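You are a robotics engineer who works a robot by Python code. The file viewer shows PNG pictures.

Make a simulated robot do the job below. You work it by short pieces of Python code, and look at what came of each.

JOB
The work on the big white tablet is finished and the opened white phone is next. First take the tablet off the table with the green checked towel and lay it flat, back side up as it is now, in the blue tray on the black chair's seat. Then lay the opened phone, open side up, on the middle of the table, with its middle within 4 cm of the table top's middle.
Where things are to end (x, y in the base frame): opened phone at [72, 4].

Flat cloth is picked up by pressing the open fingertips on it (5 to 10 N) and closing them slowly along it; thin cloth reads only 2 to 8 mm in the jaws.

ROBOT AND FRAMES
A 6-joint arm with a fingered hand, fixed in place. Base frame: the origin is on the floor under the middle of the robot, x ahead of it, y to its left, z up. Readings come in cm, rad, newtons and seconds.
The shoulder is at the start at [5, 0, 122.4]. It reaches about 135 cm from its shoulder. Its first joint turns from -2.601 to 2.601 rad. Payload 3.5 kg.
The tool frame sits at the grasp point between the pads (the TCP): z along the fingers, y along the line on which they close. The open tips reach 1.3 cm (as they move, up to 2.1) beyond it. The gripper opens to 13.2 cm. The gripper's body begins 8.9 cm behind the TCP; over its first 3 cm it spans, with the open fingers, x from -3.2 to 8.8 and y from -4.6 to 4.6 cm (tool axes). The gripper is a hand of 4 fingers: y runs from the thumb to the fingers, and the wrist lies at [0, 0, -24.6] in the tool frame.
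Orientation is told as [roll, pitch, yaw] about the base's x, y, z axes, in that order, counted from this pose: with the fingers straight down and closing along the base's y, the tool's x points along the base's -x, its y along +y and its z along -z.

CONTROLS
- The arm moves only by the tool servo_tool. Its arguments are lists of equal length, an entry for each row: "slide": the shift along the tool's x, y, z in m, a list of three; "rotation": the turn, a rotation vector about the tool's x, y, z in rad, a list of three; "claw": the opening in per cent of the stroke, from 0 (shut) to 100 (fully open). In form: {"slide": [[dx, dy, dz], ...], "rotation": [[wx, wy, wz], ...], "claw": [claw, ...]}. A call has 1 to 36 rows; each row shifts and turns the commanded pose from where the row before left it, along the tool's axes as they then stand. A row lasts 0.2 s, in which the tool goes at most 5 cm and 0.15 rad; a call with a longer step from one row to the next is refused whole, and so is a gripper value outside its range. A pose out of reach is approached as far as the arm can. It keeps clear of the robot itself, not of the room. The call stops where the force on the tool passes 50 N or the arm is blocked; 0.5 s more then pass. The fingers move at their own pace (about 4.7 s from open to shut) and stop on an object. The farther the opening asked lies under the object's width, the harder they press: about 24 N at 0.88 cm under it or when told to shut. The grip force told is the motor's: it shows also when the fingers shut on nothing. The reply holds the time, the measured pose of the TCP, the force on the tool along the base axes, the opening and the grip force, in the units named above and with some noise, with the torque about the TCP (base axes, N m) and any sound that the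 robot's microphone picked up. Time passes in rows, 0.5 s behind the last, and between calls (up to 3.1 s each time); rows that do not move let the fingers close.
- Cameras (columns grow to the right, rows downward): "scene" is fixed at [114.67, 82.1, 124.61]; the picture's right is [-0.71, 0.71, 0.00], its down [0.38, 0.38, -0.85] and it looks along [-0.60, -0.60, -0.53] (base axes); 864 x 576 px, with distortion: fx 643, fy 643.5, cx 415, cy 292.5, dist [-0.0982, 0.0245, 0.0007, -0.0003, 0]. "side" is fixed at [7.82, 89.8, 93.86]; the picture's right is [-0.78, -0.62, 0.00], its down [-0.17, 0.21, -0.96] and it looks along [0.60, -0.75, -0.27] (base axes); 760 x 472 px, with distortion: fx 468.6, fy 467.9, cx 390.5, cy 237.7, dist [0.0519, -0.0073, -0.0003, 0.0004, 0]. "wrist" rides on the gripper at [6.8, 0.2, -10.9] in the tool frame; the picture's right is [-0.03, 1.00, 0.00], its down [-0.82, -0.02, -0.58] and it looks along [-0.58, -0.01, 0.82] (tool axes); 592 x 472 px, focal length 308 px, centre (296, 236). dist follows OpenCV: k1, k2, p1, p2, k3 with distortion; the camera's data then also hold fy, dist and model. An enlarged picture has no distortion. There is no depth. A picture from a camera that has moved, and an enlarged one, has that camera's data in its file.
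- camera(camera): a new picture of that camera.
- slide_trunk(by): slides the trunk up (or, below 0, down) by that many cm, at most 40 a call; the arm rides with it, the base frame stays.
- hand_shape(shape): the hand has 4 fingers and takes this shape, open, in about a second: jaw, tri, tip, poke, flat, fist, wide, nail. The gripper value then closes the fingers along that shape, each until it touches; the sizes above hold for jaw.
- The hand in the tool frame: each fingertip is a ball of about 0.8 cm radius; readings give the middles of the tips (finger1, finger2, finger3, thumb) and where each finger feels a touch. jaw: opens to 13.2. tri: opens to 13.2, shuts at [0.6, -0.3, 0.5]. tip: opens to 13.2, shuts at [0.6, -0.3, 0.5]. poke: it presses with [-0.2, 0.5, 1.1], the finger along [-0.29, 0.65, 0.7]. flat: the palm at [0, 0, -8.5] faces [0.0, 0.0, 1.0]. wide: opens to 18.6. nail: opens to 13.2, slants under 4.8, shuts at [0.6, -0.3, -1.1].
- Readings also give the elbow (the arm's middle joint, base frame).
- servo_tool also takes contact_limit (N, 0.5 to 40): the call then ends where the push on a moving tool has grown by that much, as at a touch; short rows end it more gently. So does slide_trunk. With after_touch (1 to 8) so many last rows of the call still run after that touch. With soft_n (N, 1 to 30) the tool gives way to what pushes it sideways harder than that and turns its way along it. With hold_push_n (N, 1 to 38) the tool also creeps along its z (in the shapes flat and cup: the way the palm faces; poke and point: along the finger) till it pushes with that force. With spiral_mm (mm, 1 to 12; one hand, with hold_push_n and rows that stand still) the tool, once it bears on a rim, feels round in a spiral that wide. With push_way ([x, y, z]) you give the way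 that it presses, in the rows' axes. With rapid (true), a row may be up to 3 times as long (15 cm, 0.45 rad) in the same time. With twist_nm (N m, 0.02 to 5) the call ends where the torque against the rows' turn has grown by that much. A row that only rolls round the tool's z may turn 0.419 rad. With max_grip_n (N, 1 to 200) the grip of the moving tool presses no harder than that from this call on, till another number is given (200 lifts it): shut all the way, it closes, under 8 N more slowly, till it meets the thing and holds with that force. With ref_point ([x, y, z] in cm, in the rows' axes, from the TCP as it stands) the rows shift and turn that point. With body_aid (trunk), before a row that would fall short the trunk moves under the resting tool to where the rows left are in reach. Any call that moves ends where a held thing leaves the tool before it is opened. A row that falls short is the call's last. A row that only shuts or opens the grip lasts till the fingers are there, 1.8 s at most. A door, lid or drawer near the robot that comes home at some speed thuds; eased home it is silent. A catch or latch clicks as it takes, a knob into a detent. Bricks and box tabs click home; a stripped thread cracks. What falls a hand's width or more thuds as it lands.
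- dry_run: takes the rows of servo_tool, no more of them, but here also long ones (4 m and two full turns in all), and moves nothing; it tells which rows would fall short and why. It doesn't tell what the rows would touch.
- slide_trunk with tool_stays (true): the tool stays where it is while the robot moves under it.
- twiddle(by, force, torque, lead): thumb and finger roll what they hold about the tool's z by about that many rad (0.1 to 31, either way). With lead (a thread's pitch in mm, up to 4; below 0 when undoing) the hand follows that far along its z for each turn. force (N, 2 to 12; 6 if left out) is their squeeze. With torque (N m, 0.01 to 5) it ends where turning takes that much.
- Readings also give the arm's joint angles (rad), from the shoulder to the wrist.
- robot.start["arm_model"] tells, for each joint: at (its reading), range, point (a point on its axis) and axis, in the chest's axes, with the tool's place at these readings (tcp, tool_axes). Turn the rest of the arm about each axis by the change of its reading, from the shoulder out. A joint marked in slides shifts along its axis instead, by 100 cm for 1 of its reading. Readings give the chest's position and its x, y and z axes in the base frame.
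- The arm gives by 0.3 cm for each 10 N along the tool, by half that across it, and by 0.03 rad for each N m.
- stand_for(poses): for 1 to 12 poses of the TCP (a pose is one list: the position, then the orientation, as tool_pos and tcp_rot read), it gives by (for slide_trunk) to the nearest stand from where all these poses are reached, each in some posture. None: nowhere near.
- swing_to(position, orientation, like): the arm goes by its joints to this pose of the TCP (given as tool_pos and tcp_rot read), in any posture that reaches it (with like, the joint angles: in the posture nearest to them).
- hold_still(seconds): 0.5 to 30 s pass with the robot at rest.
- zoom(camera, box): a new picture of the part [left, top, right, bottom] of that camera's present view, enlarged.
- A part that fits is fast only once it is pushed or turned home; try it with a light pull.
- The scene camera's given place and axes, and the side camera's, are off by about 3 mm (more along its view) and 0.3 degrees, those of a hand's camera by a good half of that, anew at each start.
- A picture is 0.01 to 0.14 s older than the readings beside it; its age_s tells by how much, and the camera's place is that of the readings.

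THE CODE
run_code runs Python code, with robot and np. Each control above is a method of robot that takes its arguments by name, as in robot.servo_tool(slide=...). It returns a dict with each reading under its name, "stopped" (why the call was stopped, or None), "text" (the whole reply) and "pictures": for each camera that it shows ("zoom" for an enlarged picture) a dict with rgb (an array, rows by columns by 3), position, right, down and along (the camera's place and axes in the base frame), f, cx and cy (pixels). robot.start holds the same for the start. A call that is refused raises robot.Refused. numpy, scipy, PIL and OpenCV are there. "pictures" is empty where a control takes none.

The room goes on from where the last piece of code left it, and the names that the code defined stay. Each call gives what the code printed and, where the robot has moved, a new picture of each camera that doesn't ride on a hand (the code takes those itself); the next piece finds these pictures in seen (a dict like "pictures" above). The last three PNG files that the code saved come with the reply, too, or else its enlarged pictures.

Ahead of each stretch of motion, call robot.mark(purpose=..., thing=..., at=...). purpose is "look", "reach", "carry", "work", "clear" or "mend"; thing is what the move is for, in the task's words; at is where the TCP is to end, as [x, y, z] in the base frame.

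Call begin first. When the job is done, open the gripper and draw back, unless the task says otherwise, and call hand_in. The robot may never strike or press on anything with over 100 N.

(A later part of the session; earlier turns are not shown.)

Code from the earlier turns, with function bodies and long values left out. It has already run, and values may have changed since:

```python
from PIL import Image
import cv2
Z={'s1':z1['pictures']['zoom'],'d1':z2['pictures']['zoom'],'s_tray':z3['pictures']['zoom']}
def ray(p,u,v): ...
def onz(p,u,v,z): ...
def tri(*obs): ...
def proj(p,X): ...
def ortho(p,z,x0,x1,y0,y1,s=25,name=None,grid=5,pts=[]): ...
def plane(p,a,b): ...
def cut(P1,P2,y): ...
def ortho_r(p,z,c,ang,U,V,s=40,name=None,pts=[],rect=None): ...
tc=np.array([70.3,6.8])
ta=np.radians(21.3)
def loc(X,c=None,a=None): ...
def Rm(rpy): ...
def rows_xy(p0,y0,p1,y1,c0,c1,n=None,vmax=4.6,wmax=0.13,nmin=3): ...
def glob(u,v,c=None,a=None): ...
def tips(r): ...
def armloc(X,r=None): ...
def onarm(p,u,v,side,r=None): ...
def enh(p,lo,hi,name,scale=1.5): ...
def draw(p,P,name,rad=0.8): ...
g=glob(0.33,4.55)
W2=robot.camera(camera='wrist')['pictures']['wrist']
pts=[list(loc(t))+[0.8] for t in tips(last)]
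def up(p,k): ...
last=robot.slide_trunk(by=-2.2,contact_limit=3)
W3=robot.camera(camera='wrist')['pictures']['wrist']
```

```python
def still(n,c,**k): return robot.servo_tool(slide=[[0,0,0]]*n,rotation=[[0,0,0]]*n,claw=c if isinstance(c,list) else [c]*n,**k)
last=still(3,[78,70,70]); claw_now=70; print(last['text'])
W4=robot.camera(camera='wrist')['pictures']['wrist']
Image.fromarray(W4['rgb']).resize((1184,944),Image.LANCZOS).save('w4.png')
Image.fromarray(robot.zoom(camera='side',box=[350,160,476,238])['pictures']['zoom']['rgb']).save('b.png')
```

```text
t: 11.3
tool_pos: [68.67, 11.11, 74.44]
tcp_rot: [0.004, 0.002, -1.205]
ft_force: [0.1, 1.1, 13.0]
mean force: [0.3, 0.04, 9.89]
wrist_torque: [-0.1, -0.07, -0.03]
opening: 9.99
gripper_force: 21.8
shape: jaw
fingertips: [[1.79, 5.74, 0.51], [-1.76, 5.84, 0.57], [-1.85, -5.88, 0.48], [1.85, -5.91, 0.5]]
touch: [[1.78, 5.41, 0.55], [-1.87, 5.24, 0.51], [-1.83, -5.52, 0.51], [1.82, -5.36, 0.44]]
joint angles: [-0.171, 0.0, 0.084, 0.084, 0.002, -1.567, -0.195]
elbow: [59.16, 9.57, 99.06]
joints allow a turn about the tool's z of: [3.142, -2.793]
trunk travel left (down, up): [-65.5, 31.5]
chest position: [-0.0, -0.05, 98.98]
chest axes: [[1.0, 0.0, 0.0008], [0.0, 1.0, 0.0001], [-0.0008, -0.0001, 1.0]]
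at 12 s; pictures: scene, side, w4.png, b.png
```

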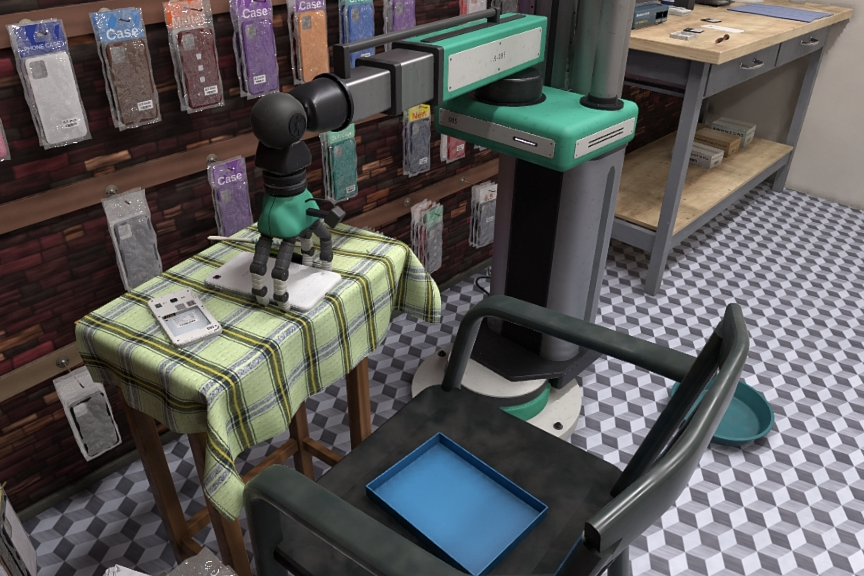

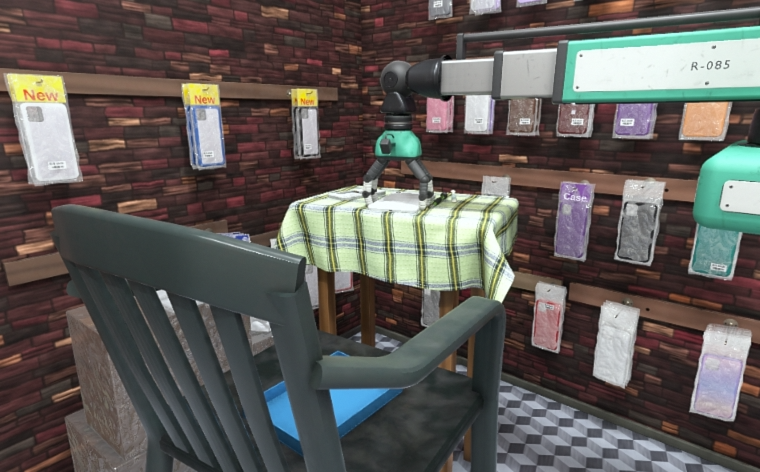

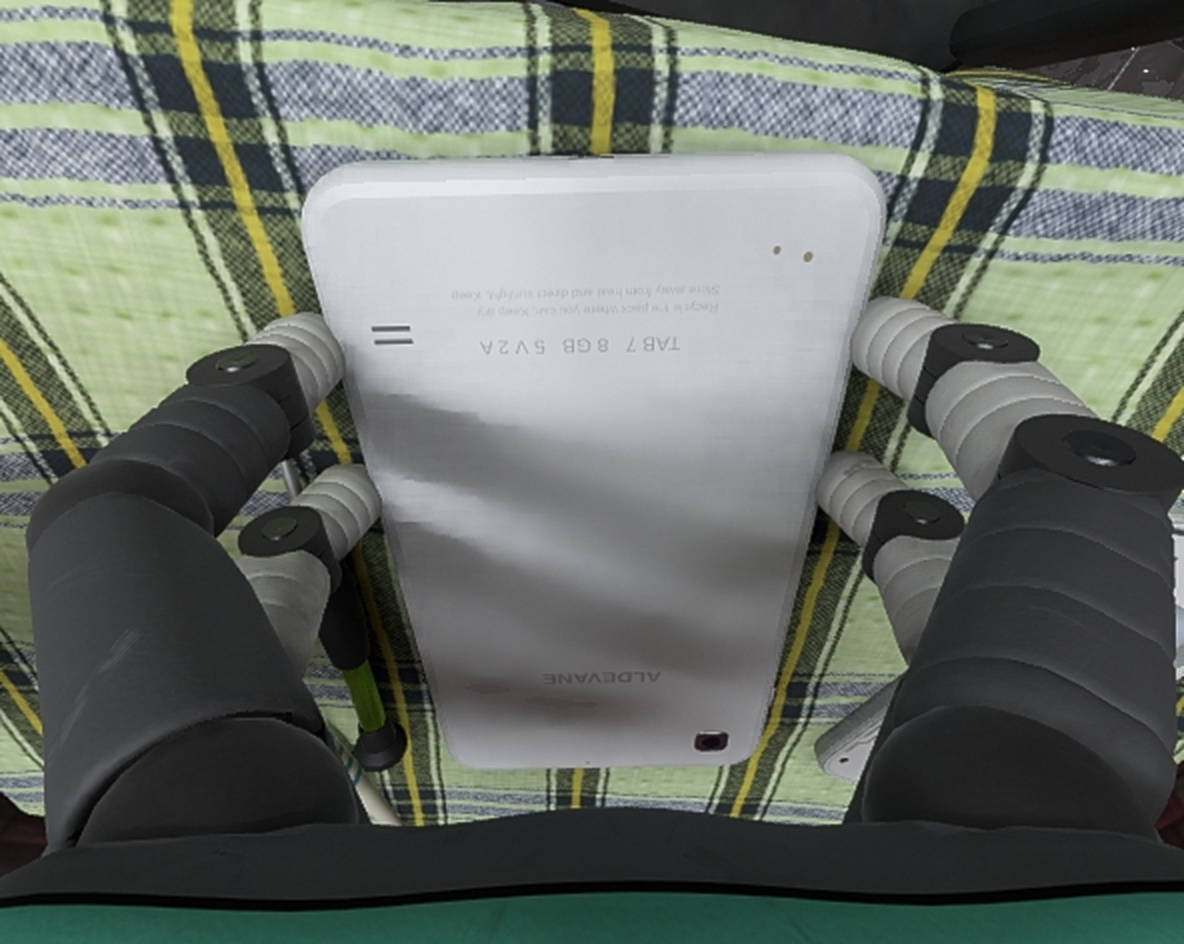

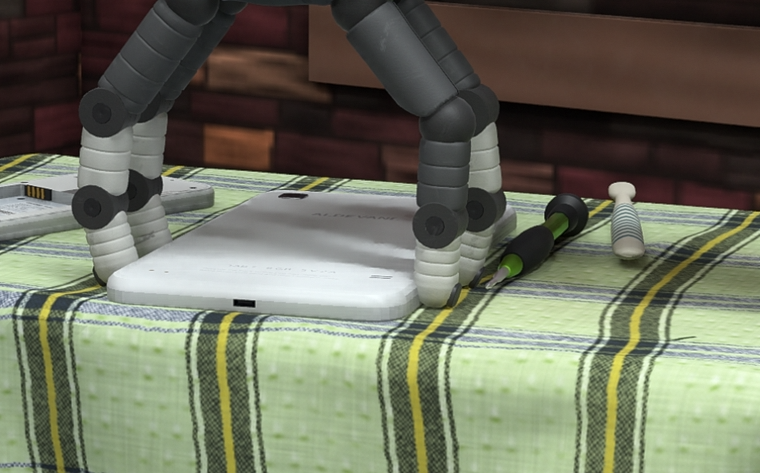

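```python
robot.mark(purpose='carry',thing='big white tablet',at=[63.2,34.0,43.9])
last=robot.slide_trunk(by=3); print(last['text'])
W5=robot.camera(camera='wrist')['pictures']['wrist']
Image.fromarray(W5['rgb']).resize((1184,944),Image.LANCZOS).save('w5.png')
Image.fromarray(robot.zoom(camera='side',box=[350,150,476,228])['pictures']['zoom']['rgb']).save('b.png')
Image.fromarray(robot.zoom(camera='scene',box=[120,200,360,360])['pictures']['zoom']['rgb']).save('c.png')
```

```text
t: 13.4
tool_pos: [68.91, 11.04, 77.55]
tcp_rot: [0.002, 0.004, -1.203]
ft_force: [-0.1, 0.3, -0.9]
wrist_torque: [0.0, 0.01, -0.02]
opening: 8.88
gripper_force: 0.1
shape: jaw
fingertips: [[1.8, 5.41, 0.46], [-1.88, 5.38, 0.66], [-1.87, -5.32, 0.53], [1.75, -5.45, 0.6]]
joint angles: [-0.171, 0.0, 0.084, 0.084, 0.003, -1.569, -0.197]
elbow: [58.69, 9.21, 102.1]
trunk travel left (down, up): [-68.7, 28.3]
chest position: [-0.05, 0.01, 102.19]
chest axes: [[1.0, 0.0, 0.0], [0.0, 1.0, 0.0], [0.0, 0.0, 1.0]]
stopped: the held thing left the tool; the commanded pose is now the measured one
at 14 s; pictures: scene, side, w5.png, b.png, c.png
```

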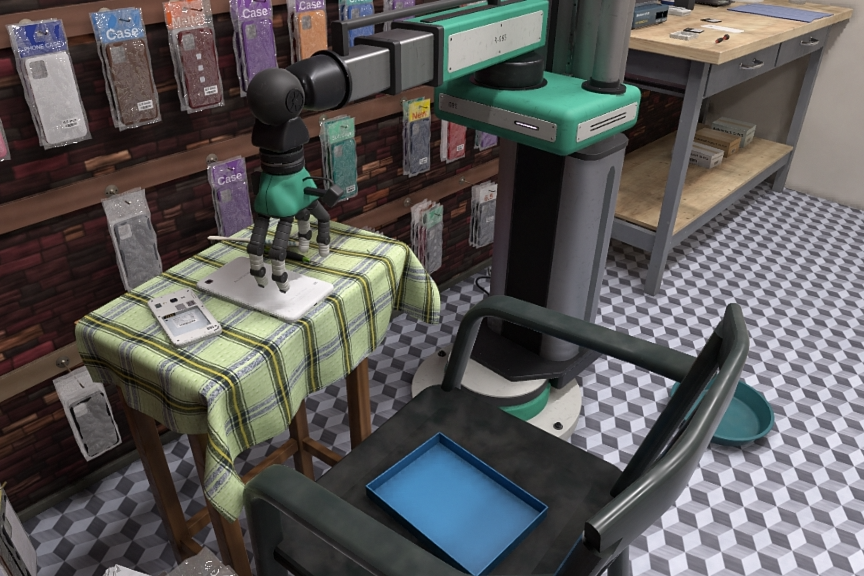

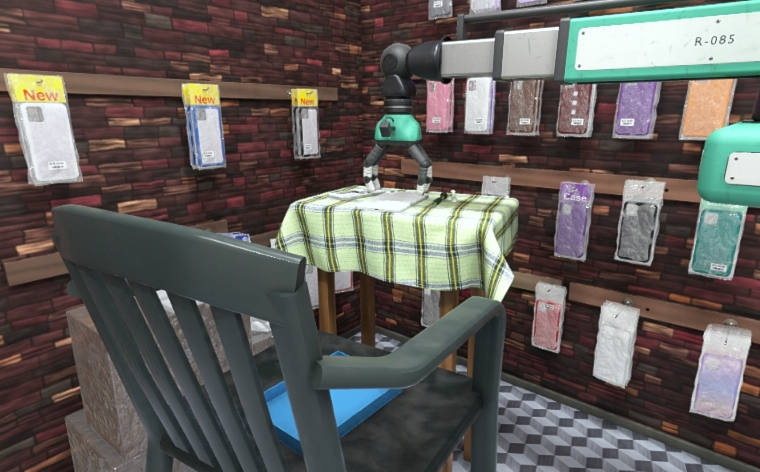

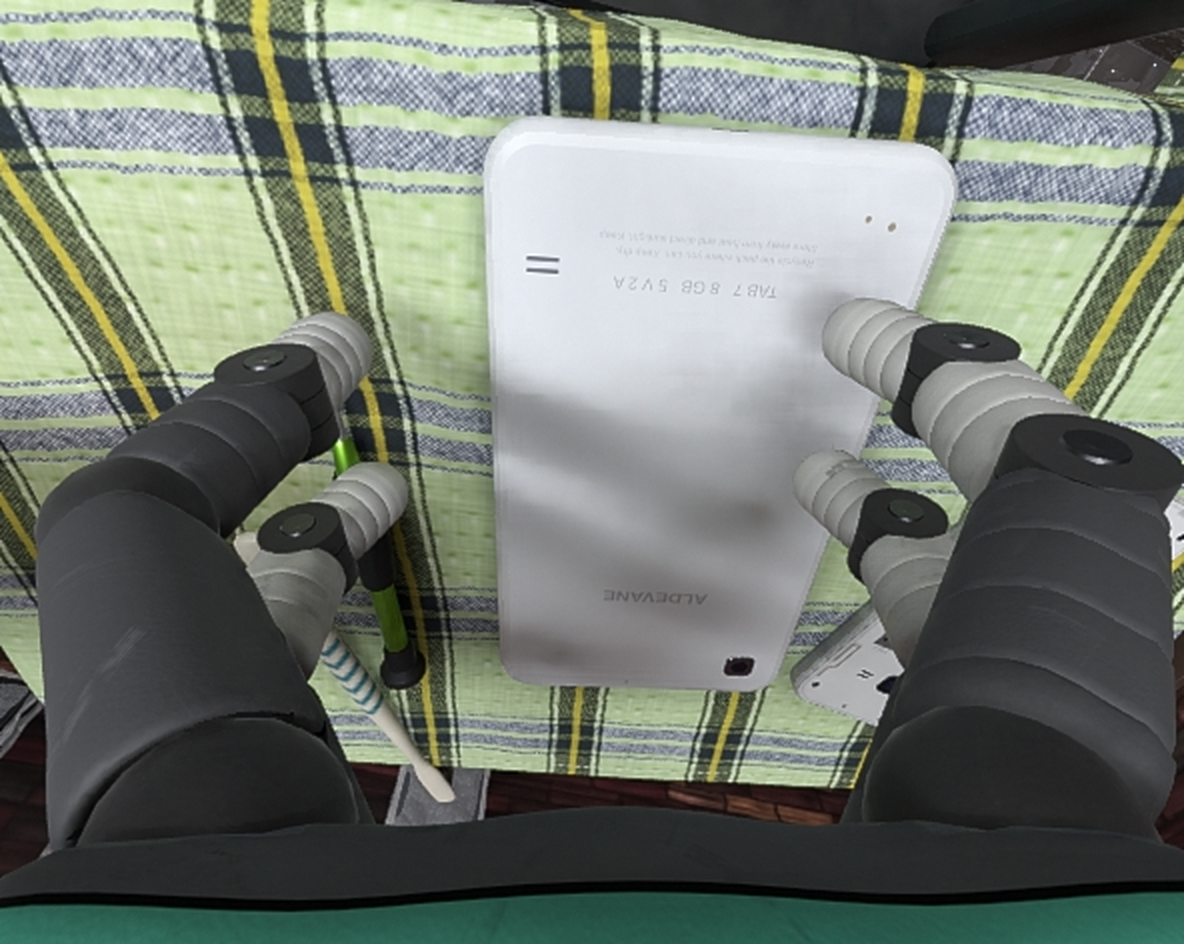

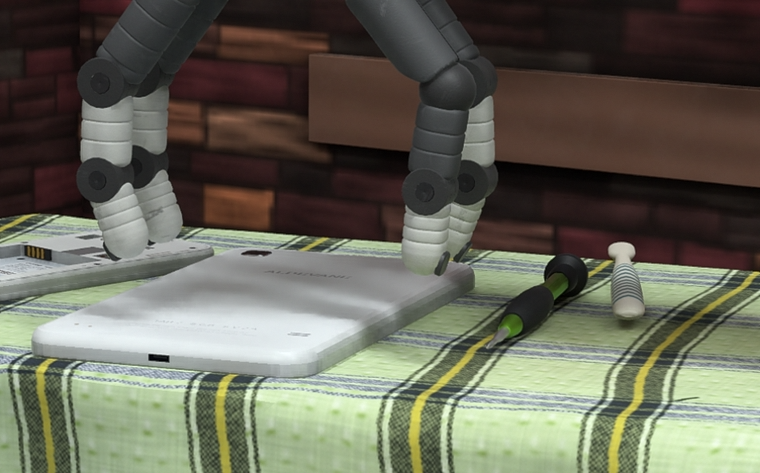

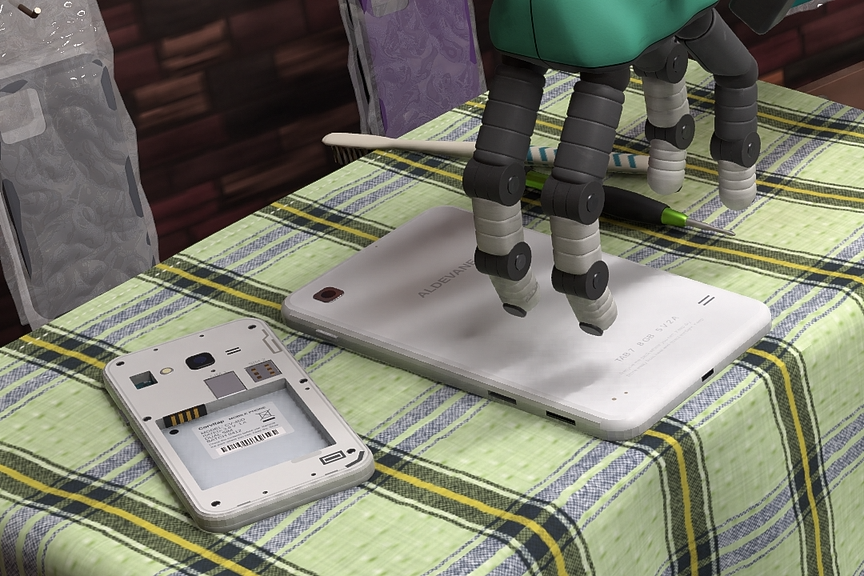

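```python
def wcal(p,r=None):
    q=dict(p); q['position']=np.array(p['position'])-0.17*np.array(p['right']); return q
Z['s2']=robot.zoom(camera='scene',box=[120,200,360,360])['pictures']['zoom']
old=[onz(Z['s1'],359,278,74.1),onz(Z['s1'],735,265,74.1),onz(Z['s1'],749,336,73.5)]
new=[onz(Z['s2'],328,294,74.1),onz(Z['s2'],705,300,74.1),onz(Z['s2'],708,375,73.5)]
def rigid(old,new):
    o=np.array(old)[:,:2];n=np.array(new)[:,:2];oc=o.mean(0);nc=n.mean(0);a=o-oc;b=n-nc
    th=np.arctan2((a[:,0]*b[:,1]-a[:,1]*b[:,0]).sum(),(a*b).sum());R=np.array([[np.cos(th),-np.sin(th)],[np.sin(th),np.cos(th)]])
    return th,lambda x:nc+R@(np.array(x)-oc)
th,F=rigid(old,new); tc2=F(glob(0.03,0.03)); ta2=ta+th; print(np.degrees(ta2),tc2)
pts=[(s*6.5,v,.8) for s in(-1,1) for v in(-1.8,1.8)]
ortho_r(wcal(W5),73.6,tc2,ta2,(-12,13),(-12,12),name='a.png',rect=(10.8,19.3),pts=pts)
ortho_r(Z['s2'],73.95,tc2-np.array([-.08,.35]),ta2,(-12,13),(-12,12),name='b.png',rect=(10.8,19.3),pts=pts)
Z['edge']=robot.zoom(camera='scene',box=[255,285,327,333])['pictures']['zoom']; Image.fromarray(Z['edge']['rgb']).save('c.png')
```

```text
15.78339018201574 [72.58908795  7.71608616]
at 14 s; pictures: a.png, b.png, c.png
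```

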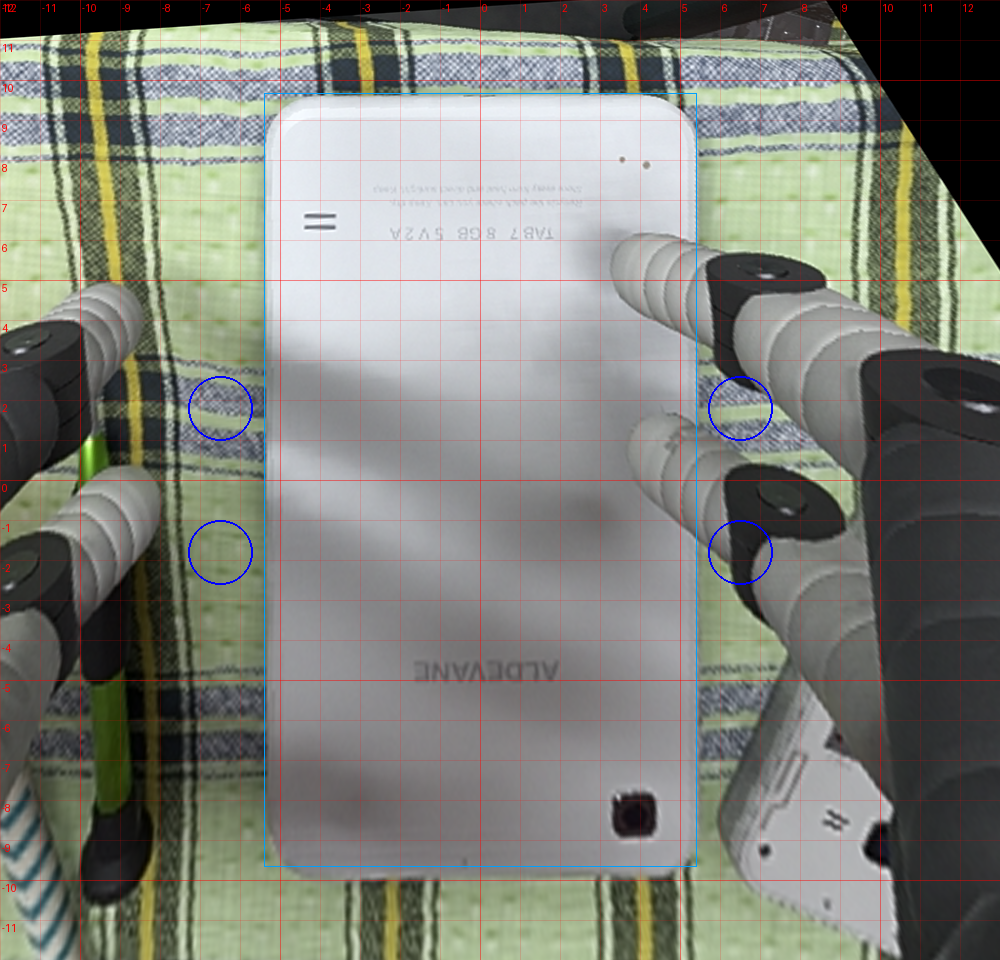

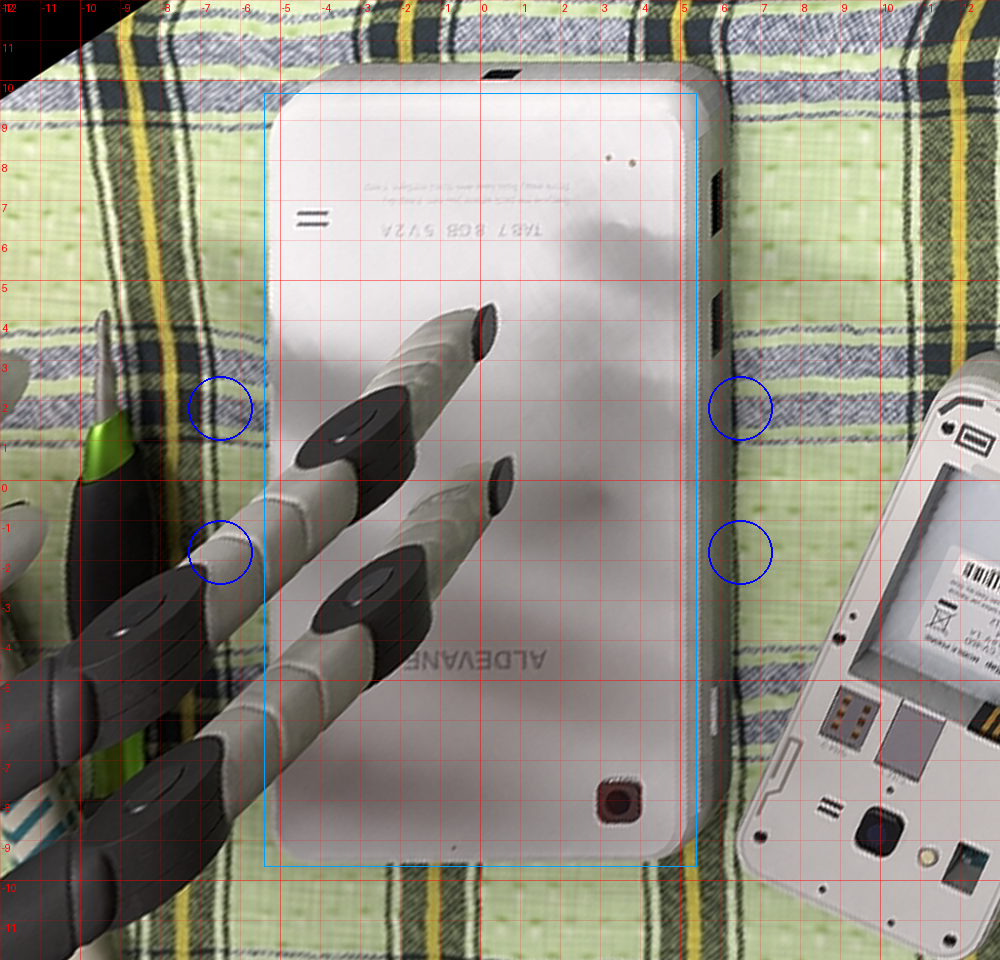

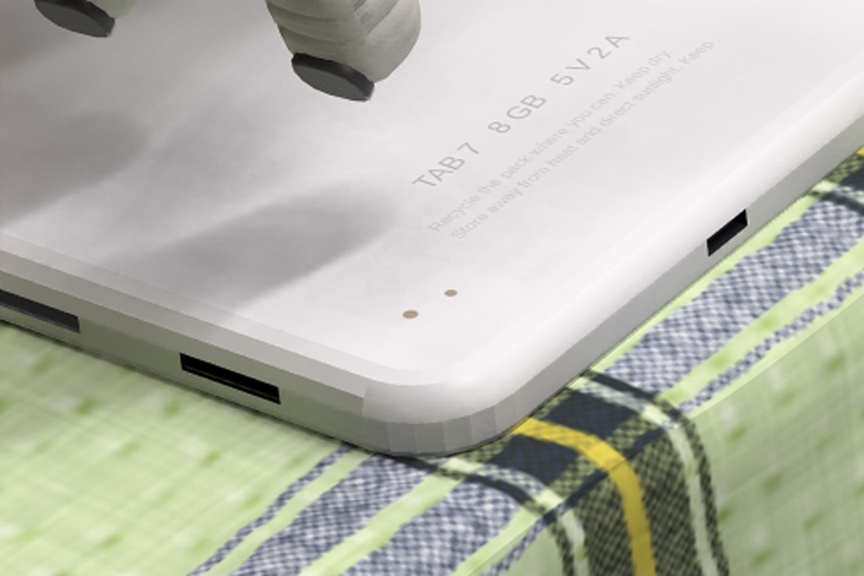

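```python
g=glob(0.03,0.3,tc2,ta2); gy=ta2-np.pi/2
robot.mark(purpose='mend',thing='big white tablet',at=[float(g[0]),float(g[1]),74.3])
last=robot.servo_tool(**rows_xy([68.85,11.1],-1.203,g,gy,70,86.5,n=5)); claw_now=86.5
print(last['tool_pos'],last['tcp_rot'],loc(last['tool_pos'],tc2,ta2),last['opening'],last['stopped'])
if abs(loc(last['tool_pos'],tc2,ta2)[0])<0.25 and last['opening']>11.2:
    last=robot.slide_trunk(by=-3.6,contact_limit=5); print(last['text'])
    if last['tool_pos'][2]<74.55:
        last=still(4,[78,70,70,70],max_grip_n=12); claw_now=70; print(last['text'])
W6=robot.camera(camera='wrist')['pictures']['wrist']
Image.fromarray(W6['rgb']).resize((1184,944),Image.LANCZOS).save('w6.png')
Image.fromarray(robot.zoom(camera='side',box=[350,165,450,227])['pictures']['zoom']['rgb']).save('b.png')
Image.fromarray(robot.zoom(camera='scene',box=[190,240,334,336])['pictures']['zoom']['rgb']).save('c.png')
```

```text
[72.54, 8.19, 77.5] [0.001, 0.007, -1.3] [0.08 0.47] 11.28 None
t: 18.0
tool_pos: [72.53, 8.02, 74.31]
tcp_rot: [0.0, 0.005, -1.3]
ft_force: [1.4, 1.0, 4.7]
wrist_torque: [-0.1, 0.14, 0.0]
opening: 11.35
gripper_force: 0.0
shape: jaw
fingertips: [[1.78, 6.5, 0.47], [-1.79, 6.51, 0.54], [-1.78, -6.5, 0.49], [1.83, -6.5, 0.49]]
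joint angles: [-0.117, 0.0, 0.099, 0.101, 0.003, -1.571, -0.155]
elbow: [62.79, 6.57, 99.36]
trunk travel left (down, up): [-65.5, 31.5]
chest position: [-0.01, -0.01, 98.92]
chest axes: [[1.0, 0.0, 0.0004], [0.0, 1.0, 0.0], [-0.0004, 0.0, 1.0]]
stopped: the force on the tool changed by as much as was asked; the commanded pose is now the measured one
t: 19.4
tool_pos: [72.5, 8.0, 74.34]
tcp_rot: [0.001, 0.006, -1.3]
ft_force: [1.2, 0.0, 10.8]
mean force: [0.13, -0.03, 6.92]
wrist_torque: [-0.03, -0.04, 0.03]
opening: 10.24
gripper_force: 11.8
shape: jaw
fingertips: [[1.83, 5.91, 0.53], [-1.81, 5.92, 0.49], [-1.85, -5.93, 0.56], [1.83, -5.92, 0.65]]
touch: [[1.82, 5.36, 0.53], [-1.73, 5.4, 0.43], [-1.87, -5.38, 0.47], [1.74, -5.38, 0.46]]
joint angles: [-0.117, 0.0, 0.099, 0.099, 0.005, -1.571, -0.155]
elbow: [62.52, 6.83, 99.19]
joints allow a turn about the tool's z of: [3.142, -2.793]
trunk travel left (down, up): [-65.5, 31.5]
chest position: [-0.04, -0.02, 98.94]
chest axes: [[1.0, 0.0, 0.0007], [0.0, 1.0, 0.0001], [-0.0007, -0.0001, 1.0]]
at 20 s; pictures: scene, side, w6.png, b.png, c.png
```

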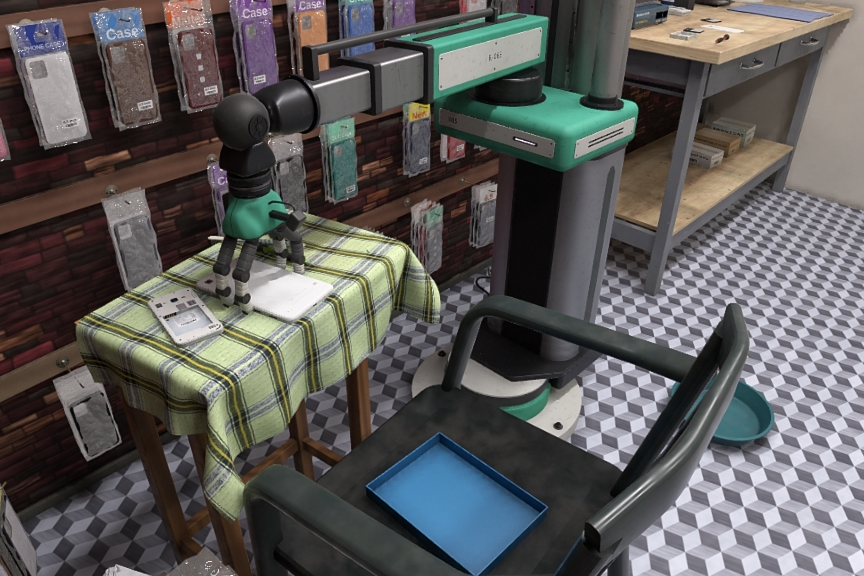

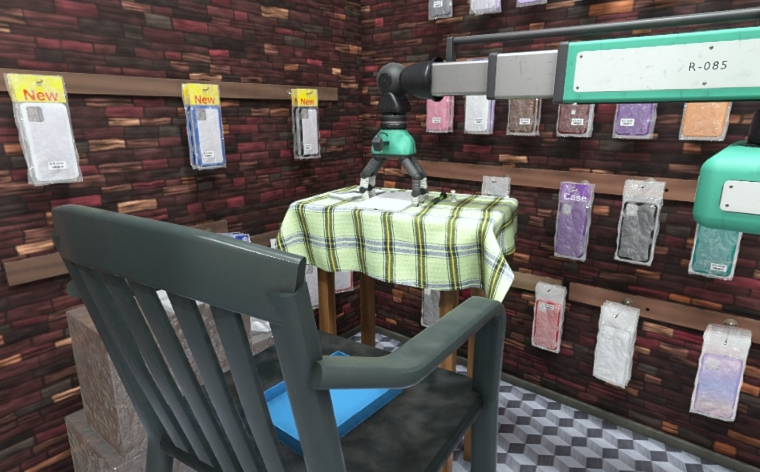

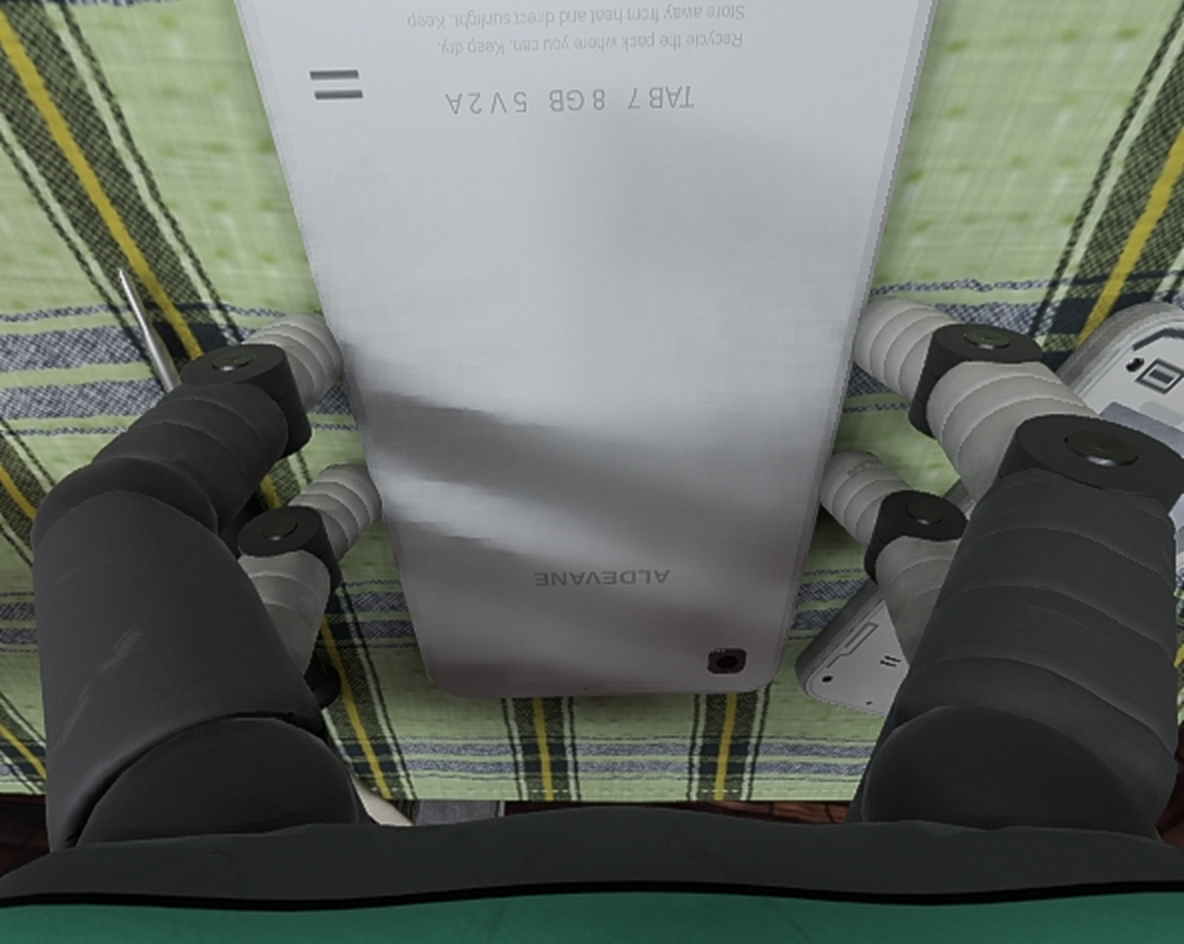

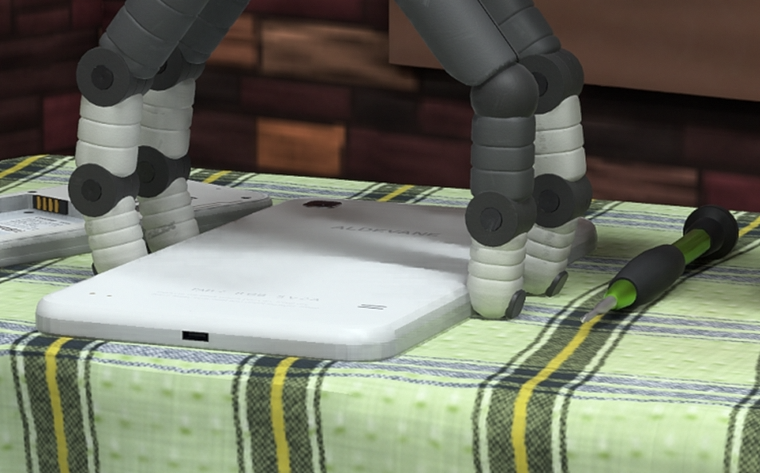

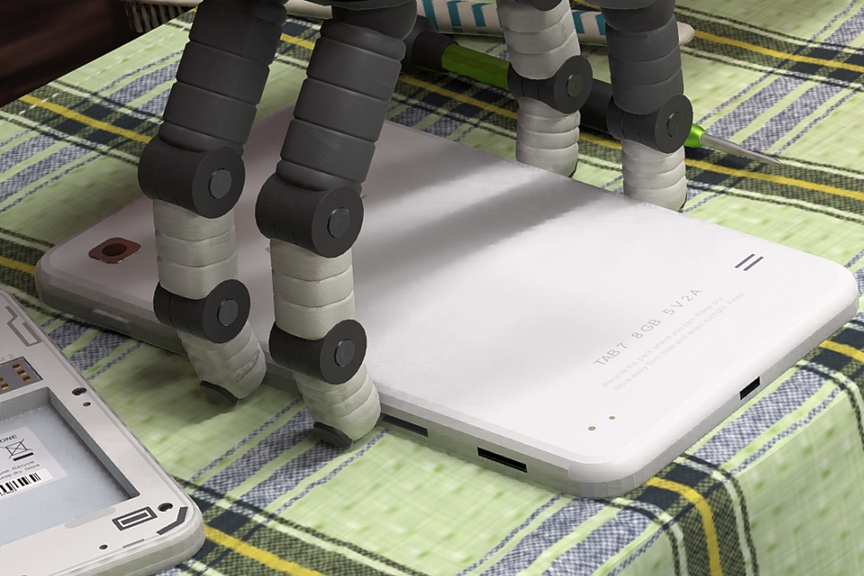

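```python
robot.mark(purpose='carry',thing='big white tablet',at=[63.2,38.5,43.9])
last=robot.slide_trunk(by=1.5,contact_limit=30); print(last['text'])
W7=robot.camera(camera='wrist')['pictures']['wrist']
Image.fromarray(W7['rgb']).resize((1184,944),Image.LANCZOS).save('w7.png')
Image.fromarray(robot.zoom(camera='side',box=[350,165,450,227])['pictures']['zoom']['rgb']).save('b.png')
Image.fromarray(robot.zoom(camera='scene',box=[190,240,334,336])['pictures']['zoom']['rgb']).save('c.png')
```

```text
t: 21.1
tool_pos: [72.59, 8.16, 75.85]
tcp_rot: [0.0, 0.006, -1.3]
ft_force: [-0.3, -0.4, -3.4]
wrist_torque: [0.03, -0.01, -0.04]
opening: 10.24
gripper_force: 12.3
shape: jaw
fingertips: [[1.83, 5.91, 0.53], [-1.81, 5.92, 0.49], [-1.82, -5.9, 0.49], [1.83, -5.92, 0.65]]
touch: [[1.86, 5.41, 0.51], [-1.8, 5.42, 0.43], [-1.85, -5.43, 0.56], [1.85, -5.44, 0.46]]
joint angles: [-0.117, 0.0, 0.101, 0.101, 0.007, -1.571, -0.155]
elbow: [62.84, 6.92, 100.7]
trunk travel left (down, up): [-67.0, 30.0]
chest position: [0.07, 0.06, 100.64]
chest axes: [[1.0, 0.0, -0.0002], [0.0, 1.0, 0.0], [0.0002, 0.0, 1.0]]
at 21 s; pictures: scene, side, w7.png, b.png, c.png
```

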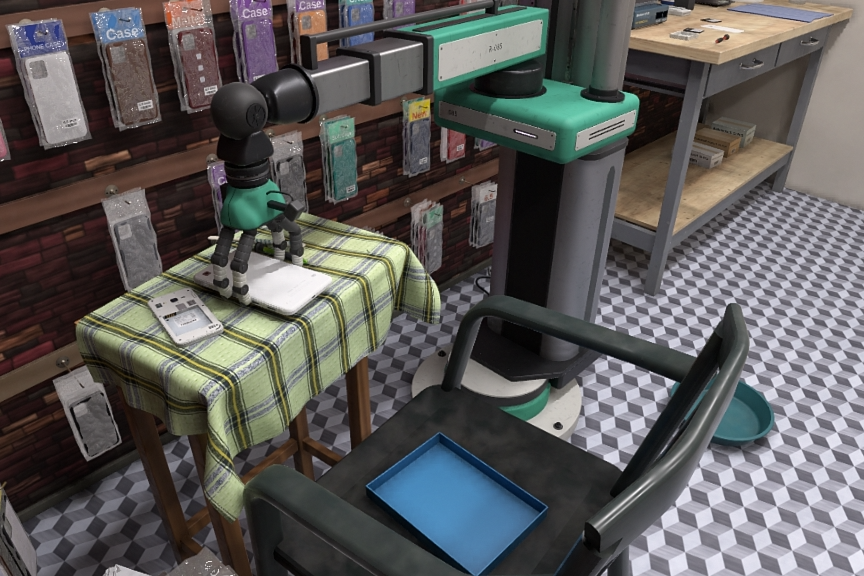

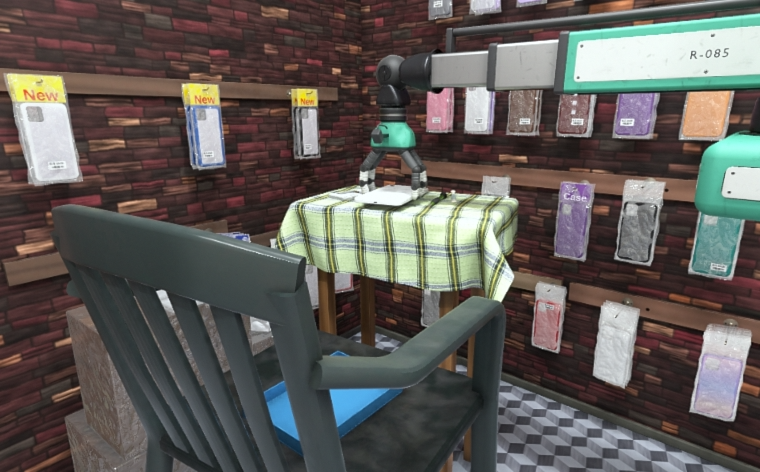

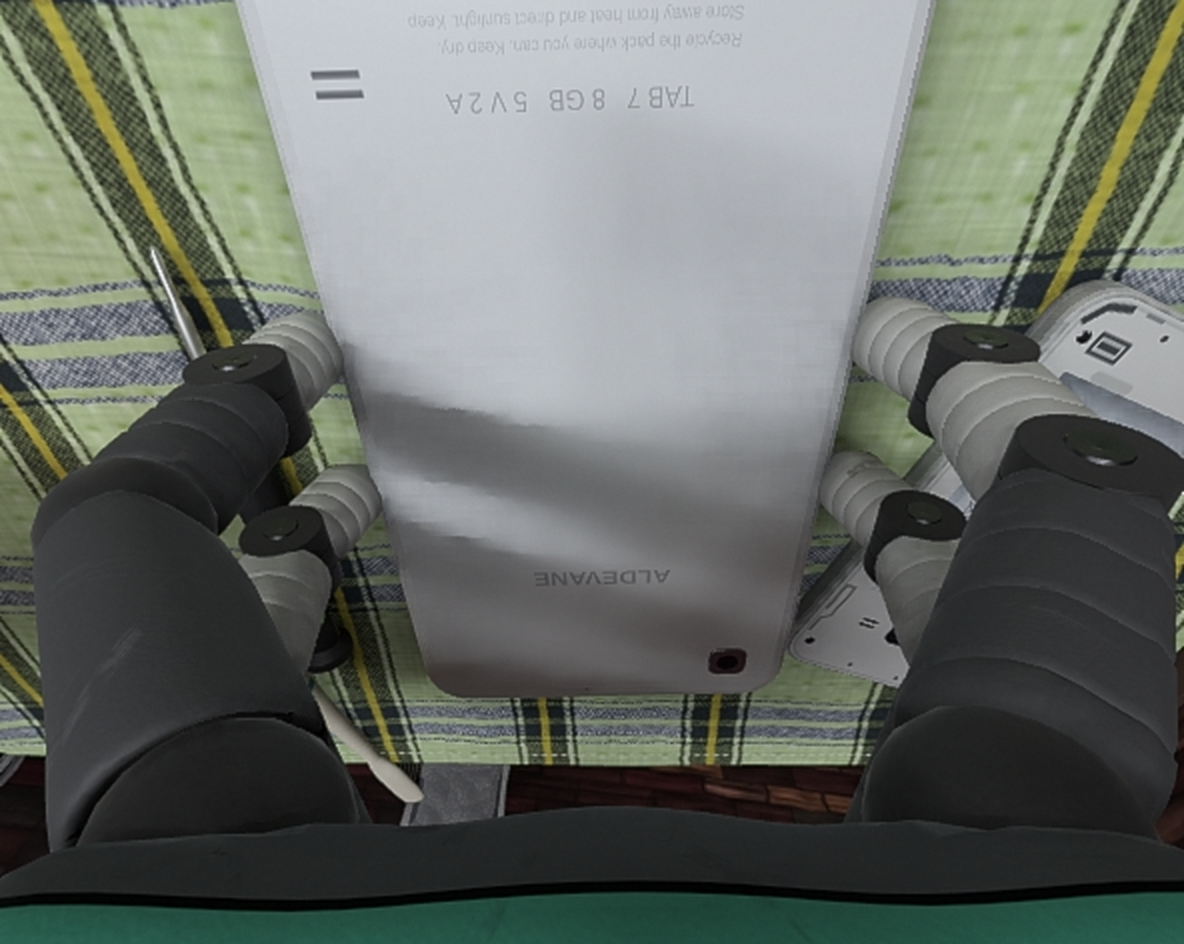

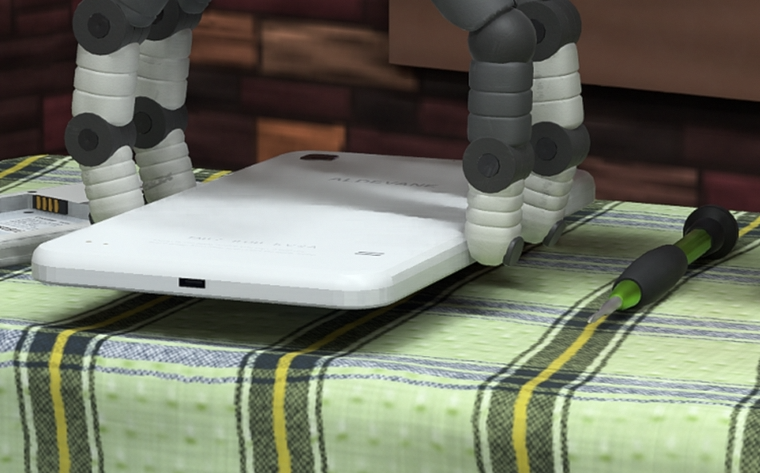

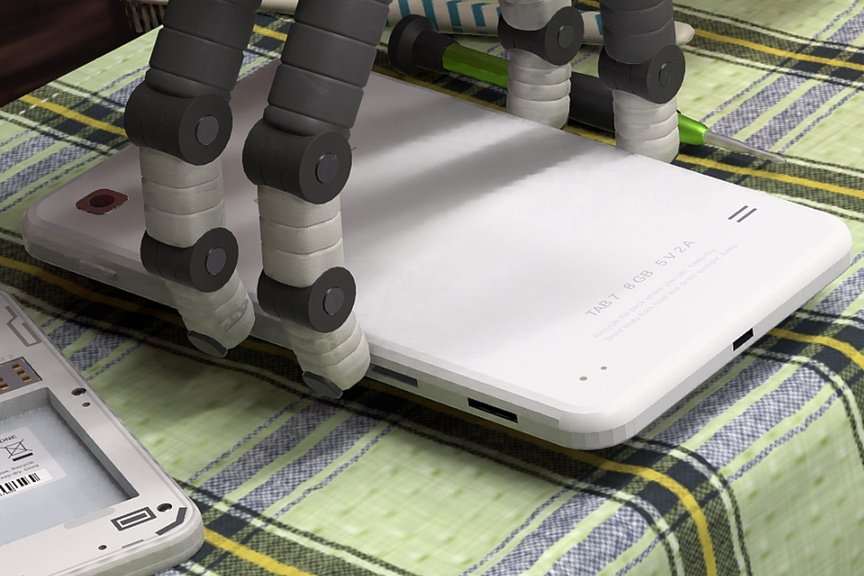

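```python
robot.mark(purpose='carry',thing='big white tablet',at=[63.2,39.0,43.9])
def brief(r): print({k:r.get(k) for k in('t','tool_pos','tcp_rot','ft_force','opening','gripper_force','stopped')})
last=robot.slide_trunk(by=2,contact_limit=30); brief(last)
if not last['stopped']:
    last=robot.servo_tool(**rows_xy([72.55,8.08],-1.3,[63.2,39.0],-np.pi/2,70,70,n=15)); brief(last)
    W8=robot.camera(camera='wrist')['pictures']['wrist']
if not last['stopped'] and last['opening']>10.05:
    last=robot.slide_trunk(by=-(last['tool_pos'][2]-48.5)); print(last['text'])
W9=robot.camera(camera='wrist')['pictures']['wrist']
Image.fromarray(W9['rgb']).resize((1184,944),Image.LANCZOS).save('w9.png')
Z['d_ar2']=robot.zoom(camera='side',box=[380,230,540,330])['pictures']['zoom']; Image.fromarray(Z['d_ar2']['rgb']).save('b.png')
Z['s_tr2']=robot.zoom(camera='scene',box=[340,410,580,576])['pictures']['zoom']; Image.fromarray(Z['s_tr2']['rgb']).save('c.png')
```

```text
{'t': 23.0, 'tool_pos': [72.6, 7.98, 77.96], 'tcp_rot': [0.0, 0.006, -1.3], 'ft_force': [-0.5, -0.7, -3.1], 'opening': 10.24, 'gripper_force': 12.3, 'stopped': None}
{'t': 26.6, 'tool_pos': [63.36, 39.07, 77.95], 'tcp_rot': [-0.002, 0.005, -1.57], 'ft_force': [-0.1, 0.0, -2.8], 'opening': 10.24, 'gripper_force': 12.1, 'stopped': None}
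t: 30.3
tool_pos: [63.31, 39.06, 48.54]
tcp_rot: [0.001, 0.007, -1.57]
ft_force: [-0.8, 0.4, -2.8]
wrist_torque: [0.02, -0.03, 0.03]
opening: 10.24
gripper_force: 11.8
shape: jaw
fingertips: [[1.83, 5.91, 0.53], [-1.81, 5.92, 0.49], [-1.82, -5.9, 0.49], [1.83, -5.92, 0.65]]
touch: [[1.87, 5.47, 0.56], [-1.76, 5.39, 0.47], [-1.78, -5.4, 0.45], [1.88, -5.35, 0.39]]
joint angles: [-0.588, 0.0, 0.11, 0.11, 0.005, -1.567, 0.586]
elbow: [54.99, 33.35, 73.16]
trunk travel left (down, up): [-39.5, 57.5]
chest position: [-0.04, 0.05, 73.04]
chest axes: [[1.0, 0.0, -0.0002], [0.0, 1.0, -0.0001], [0.0002, 0.0001, 1.0]]
at 30 s; pictures: scene, side, w9.png, b.png, c.png
```

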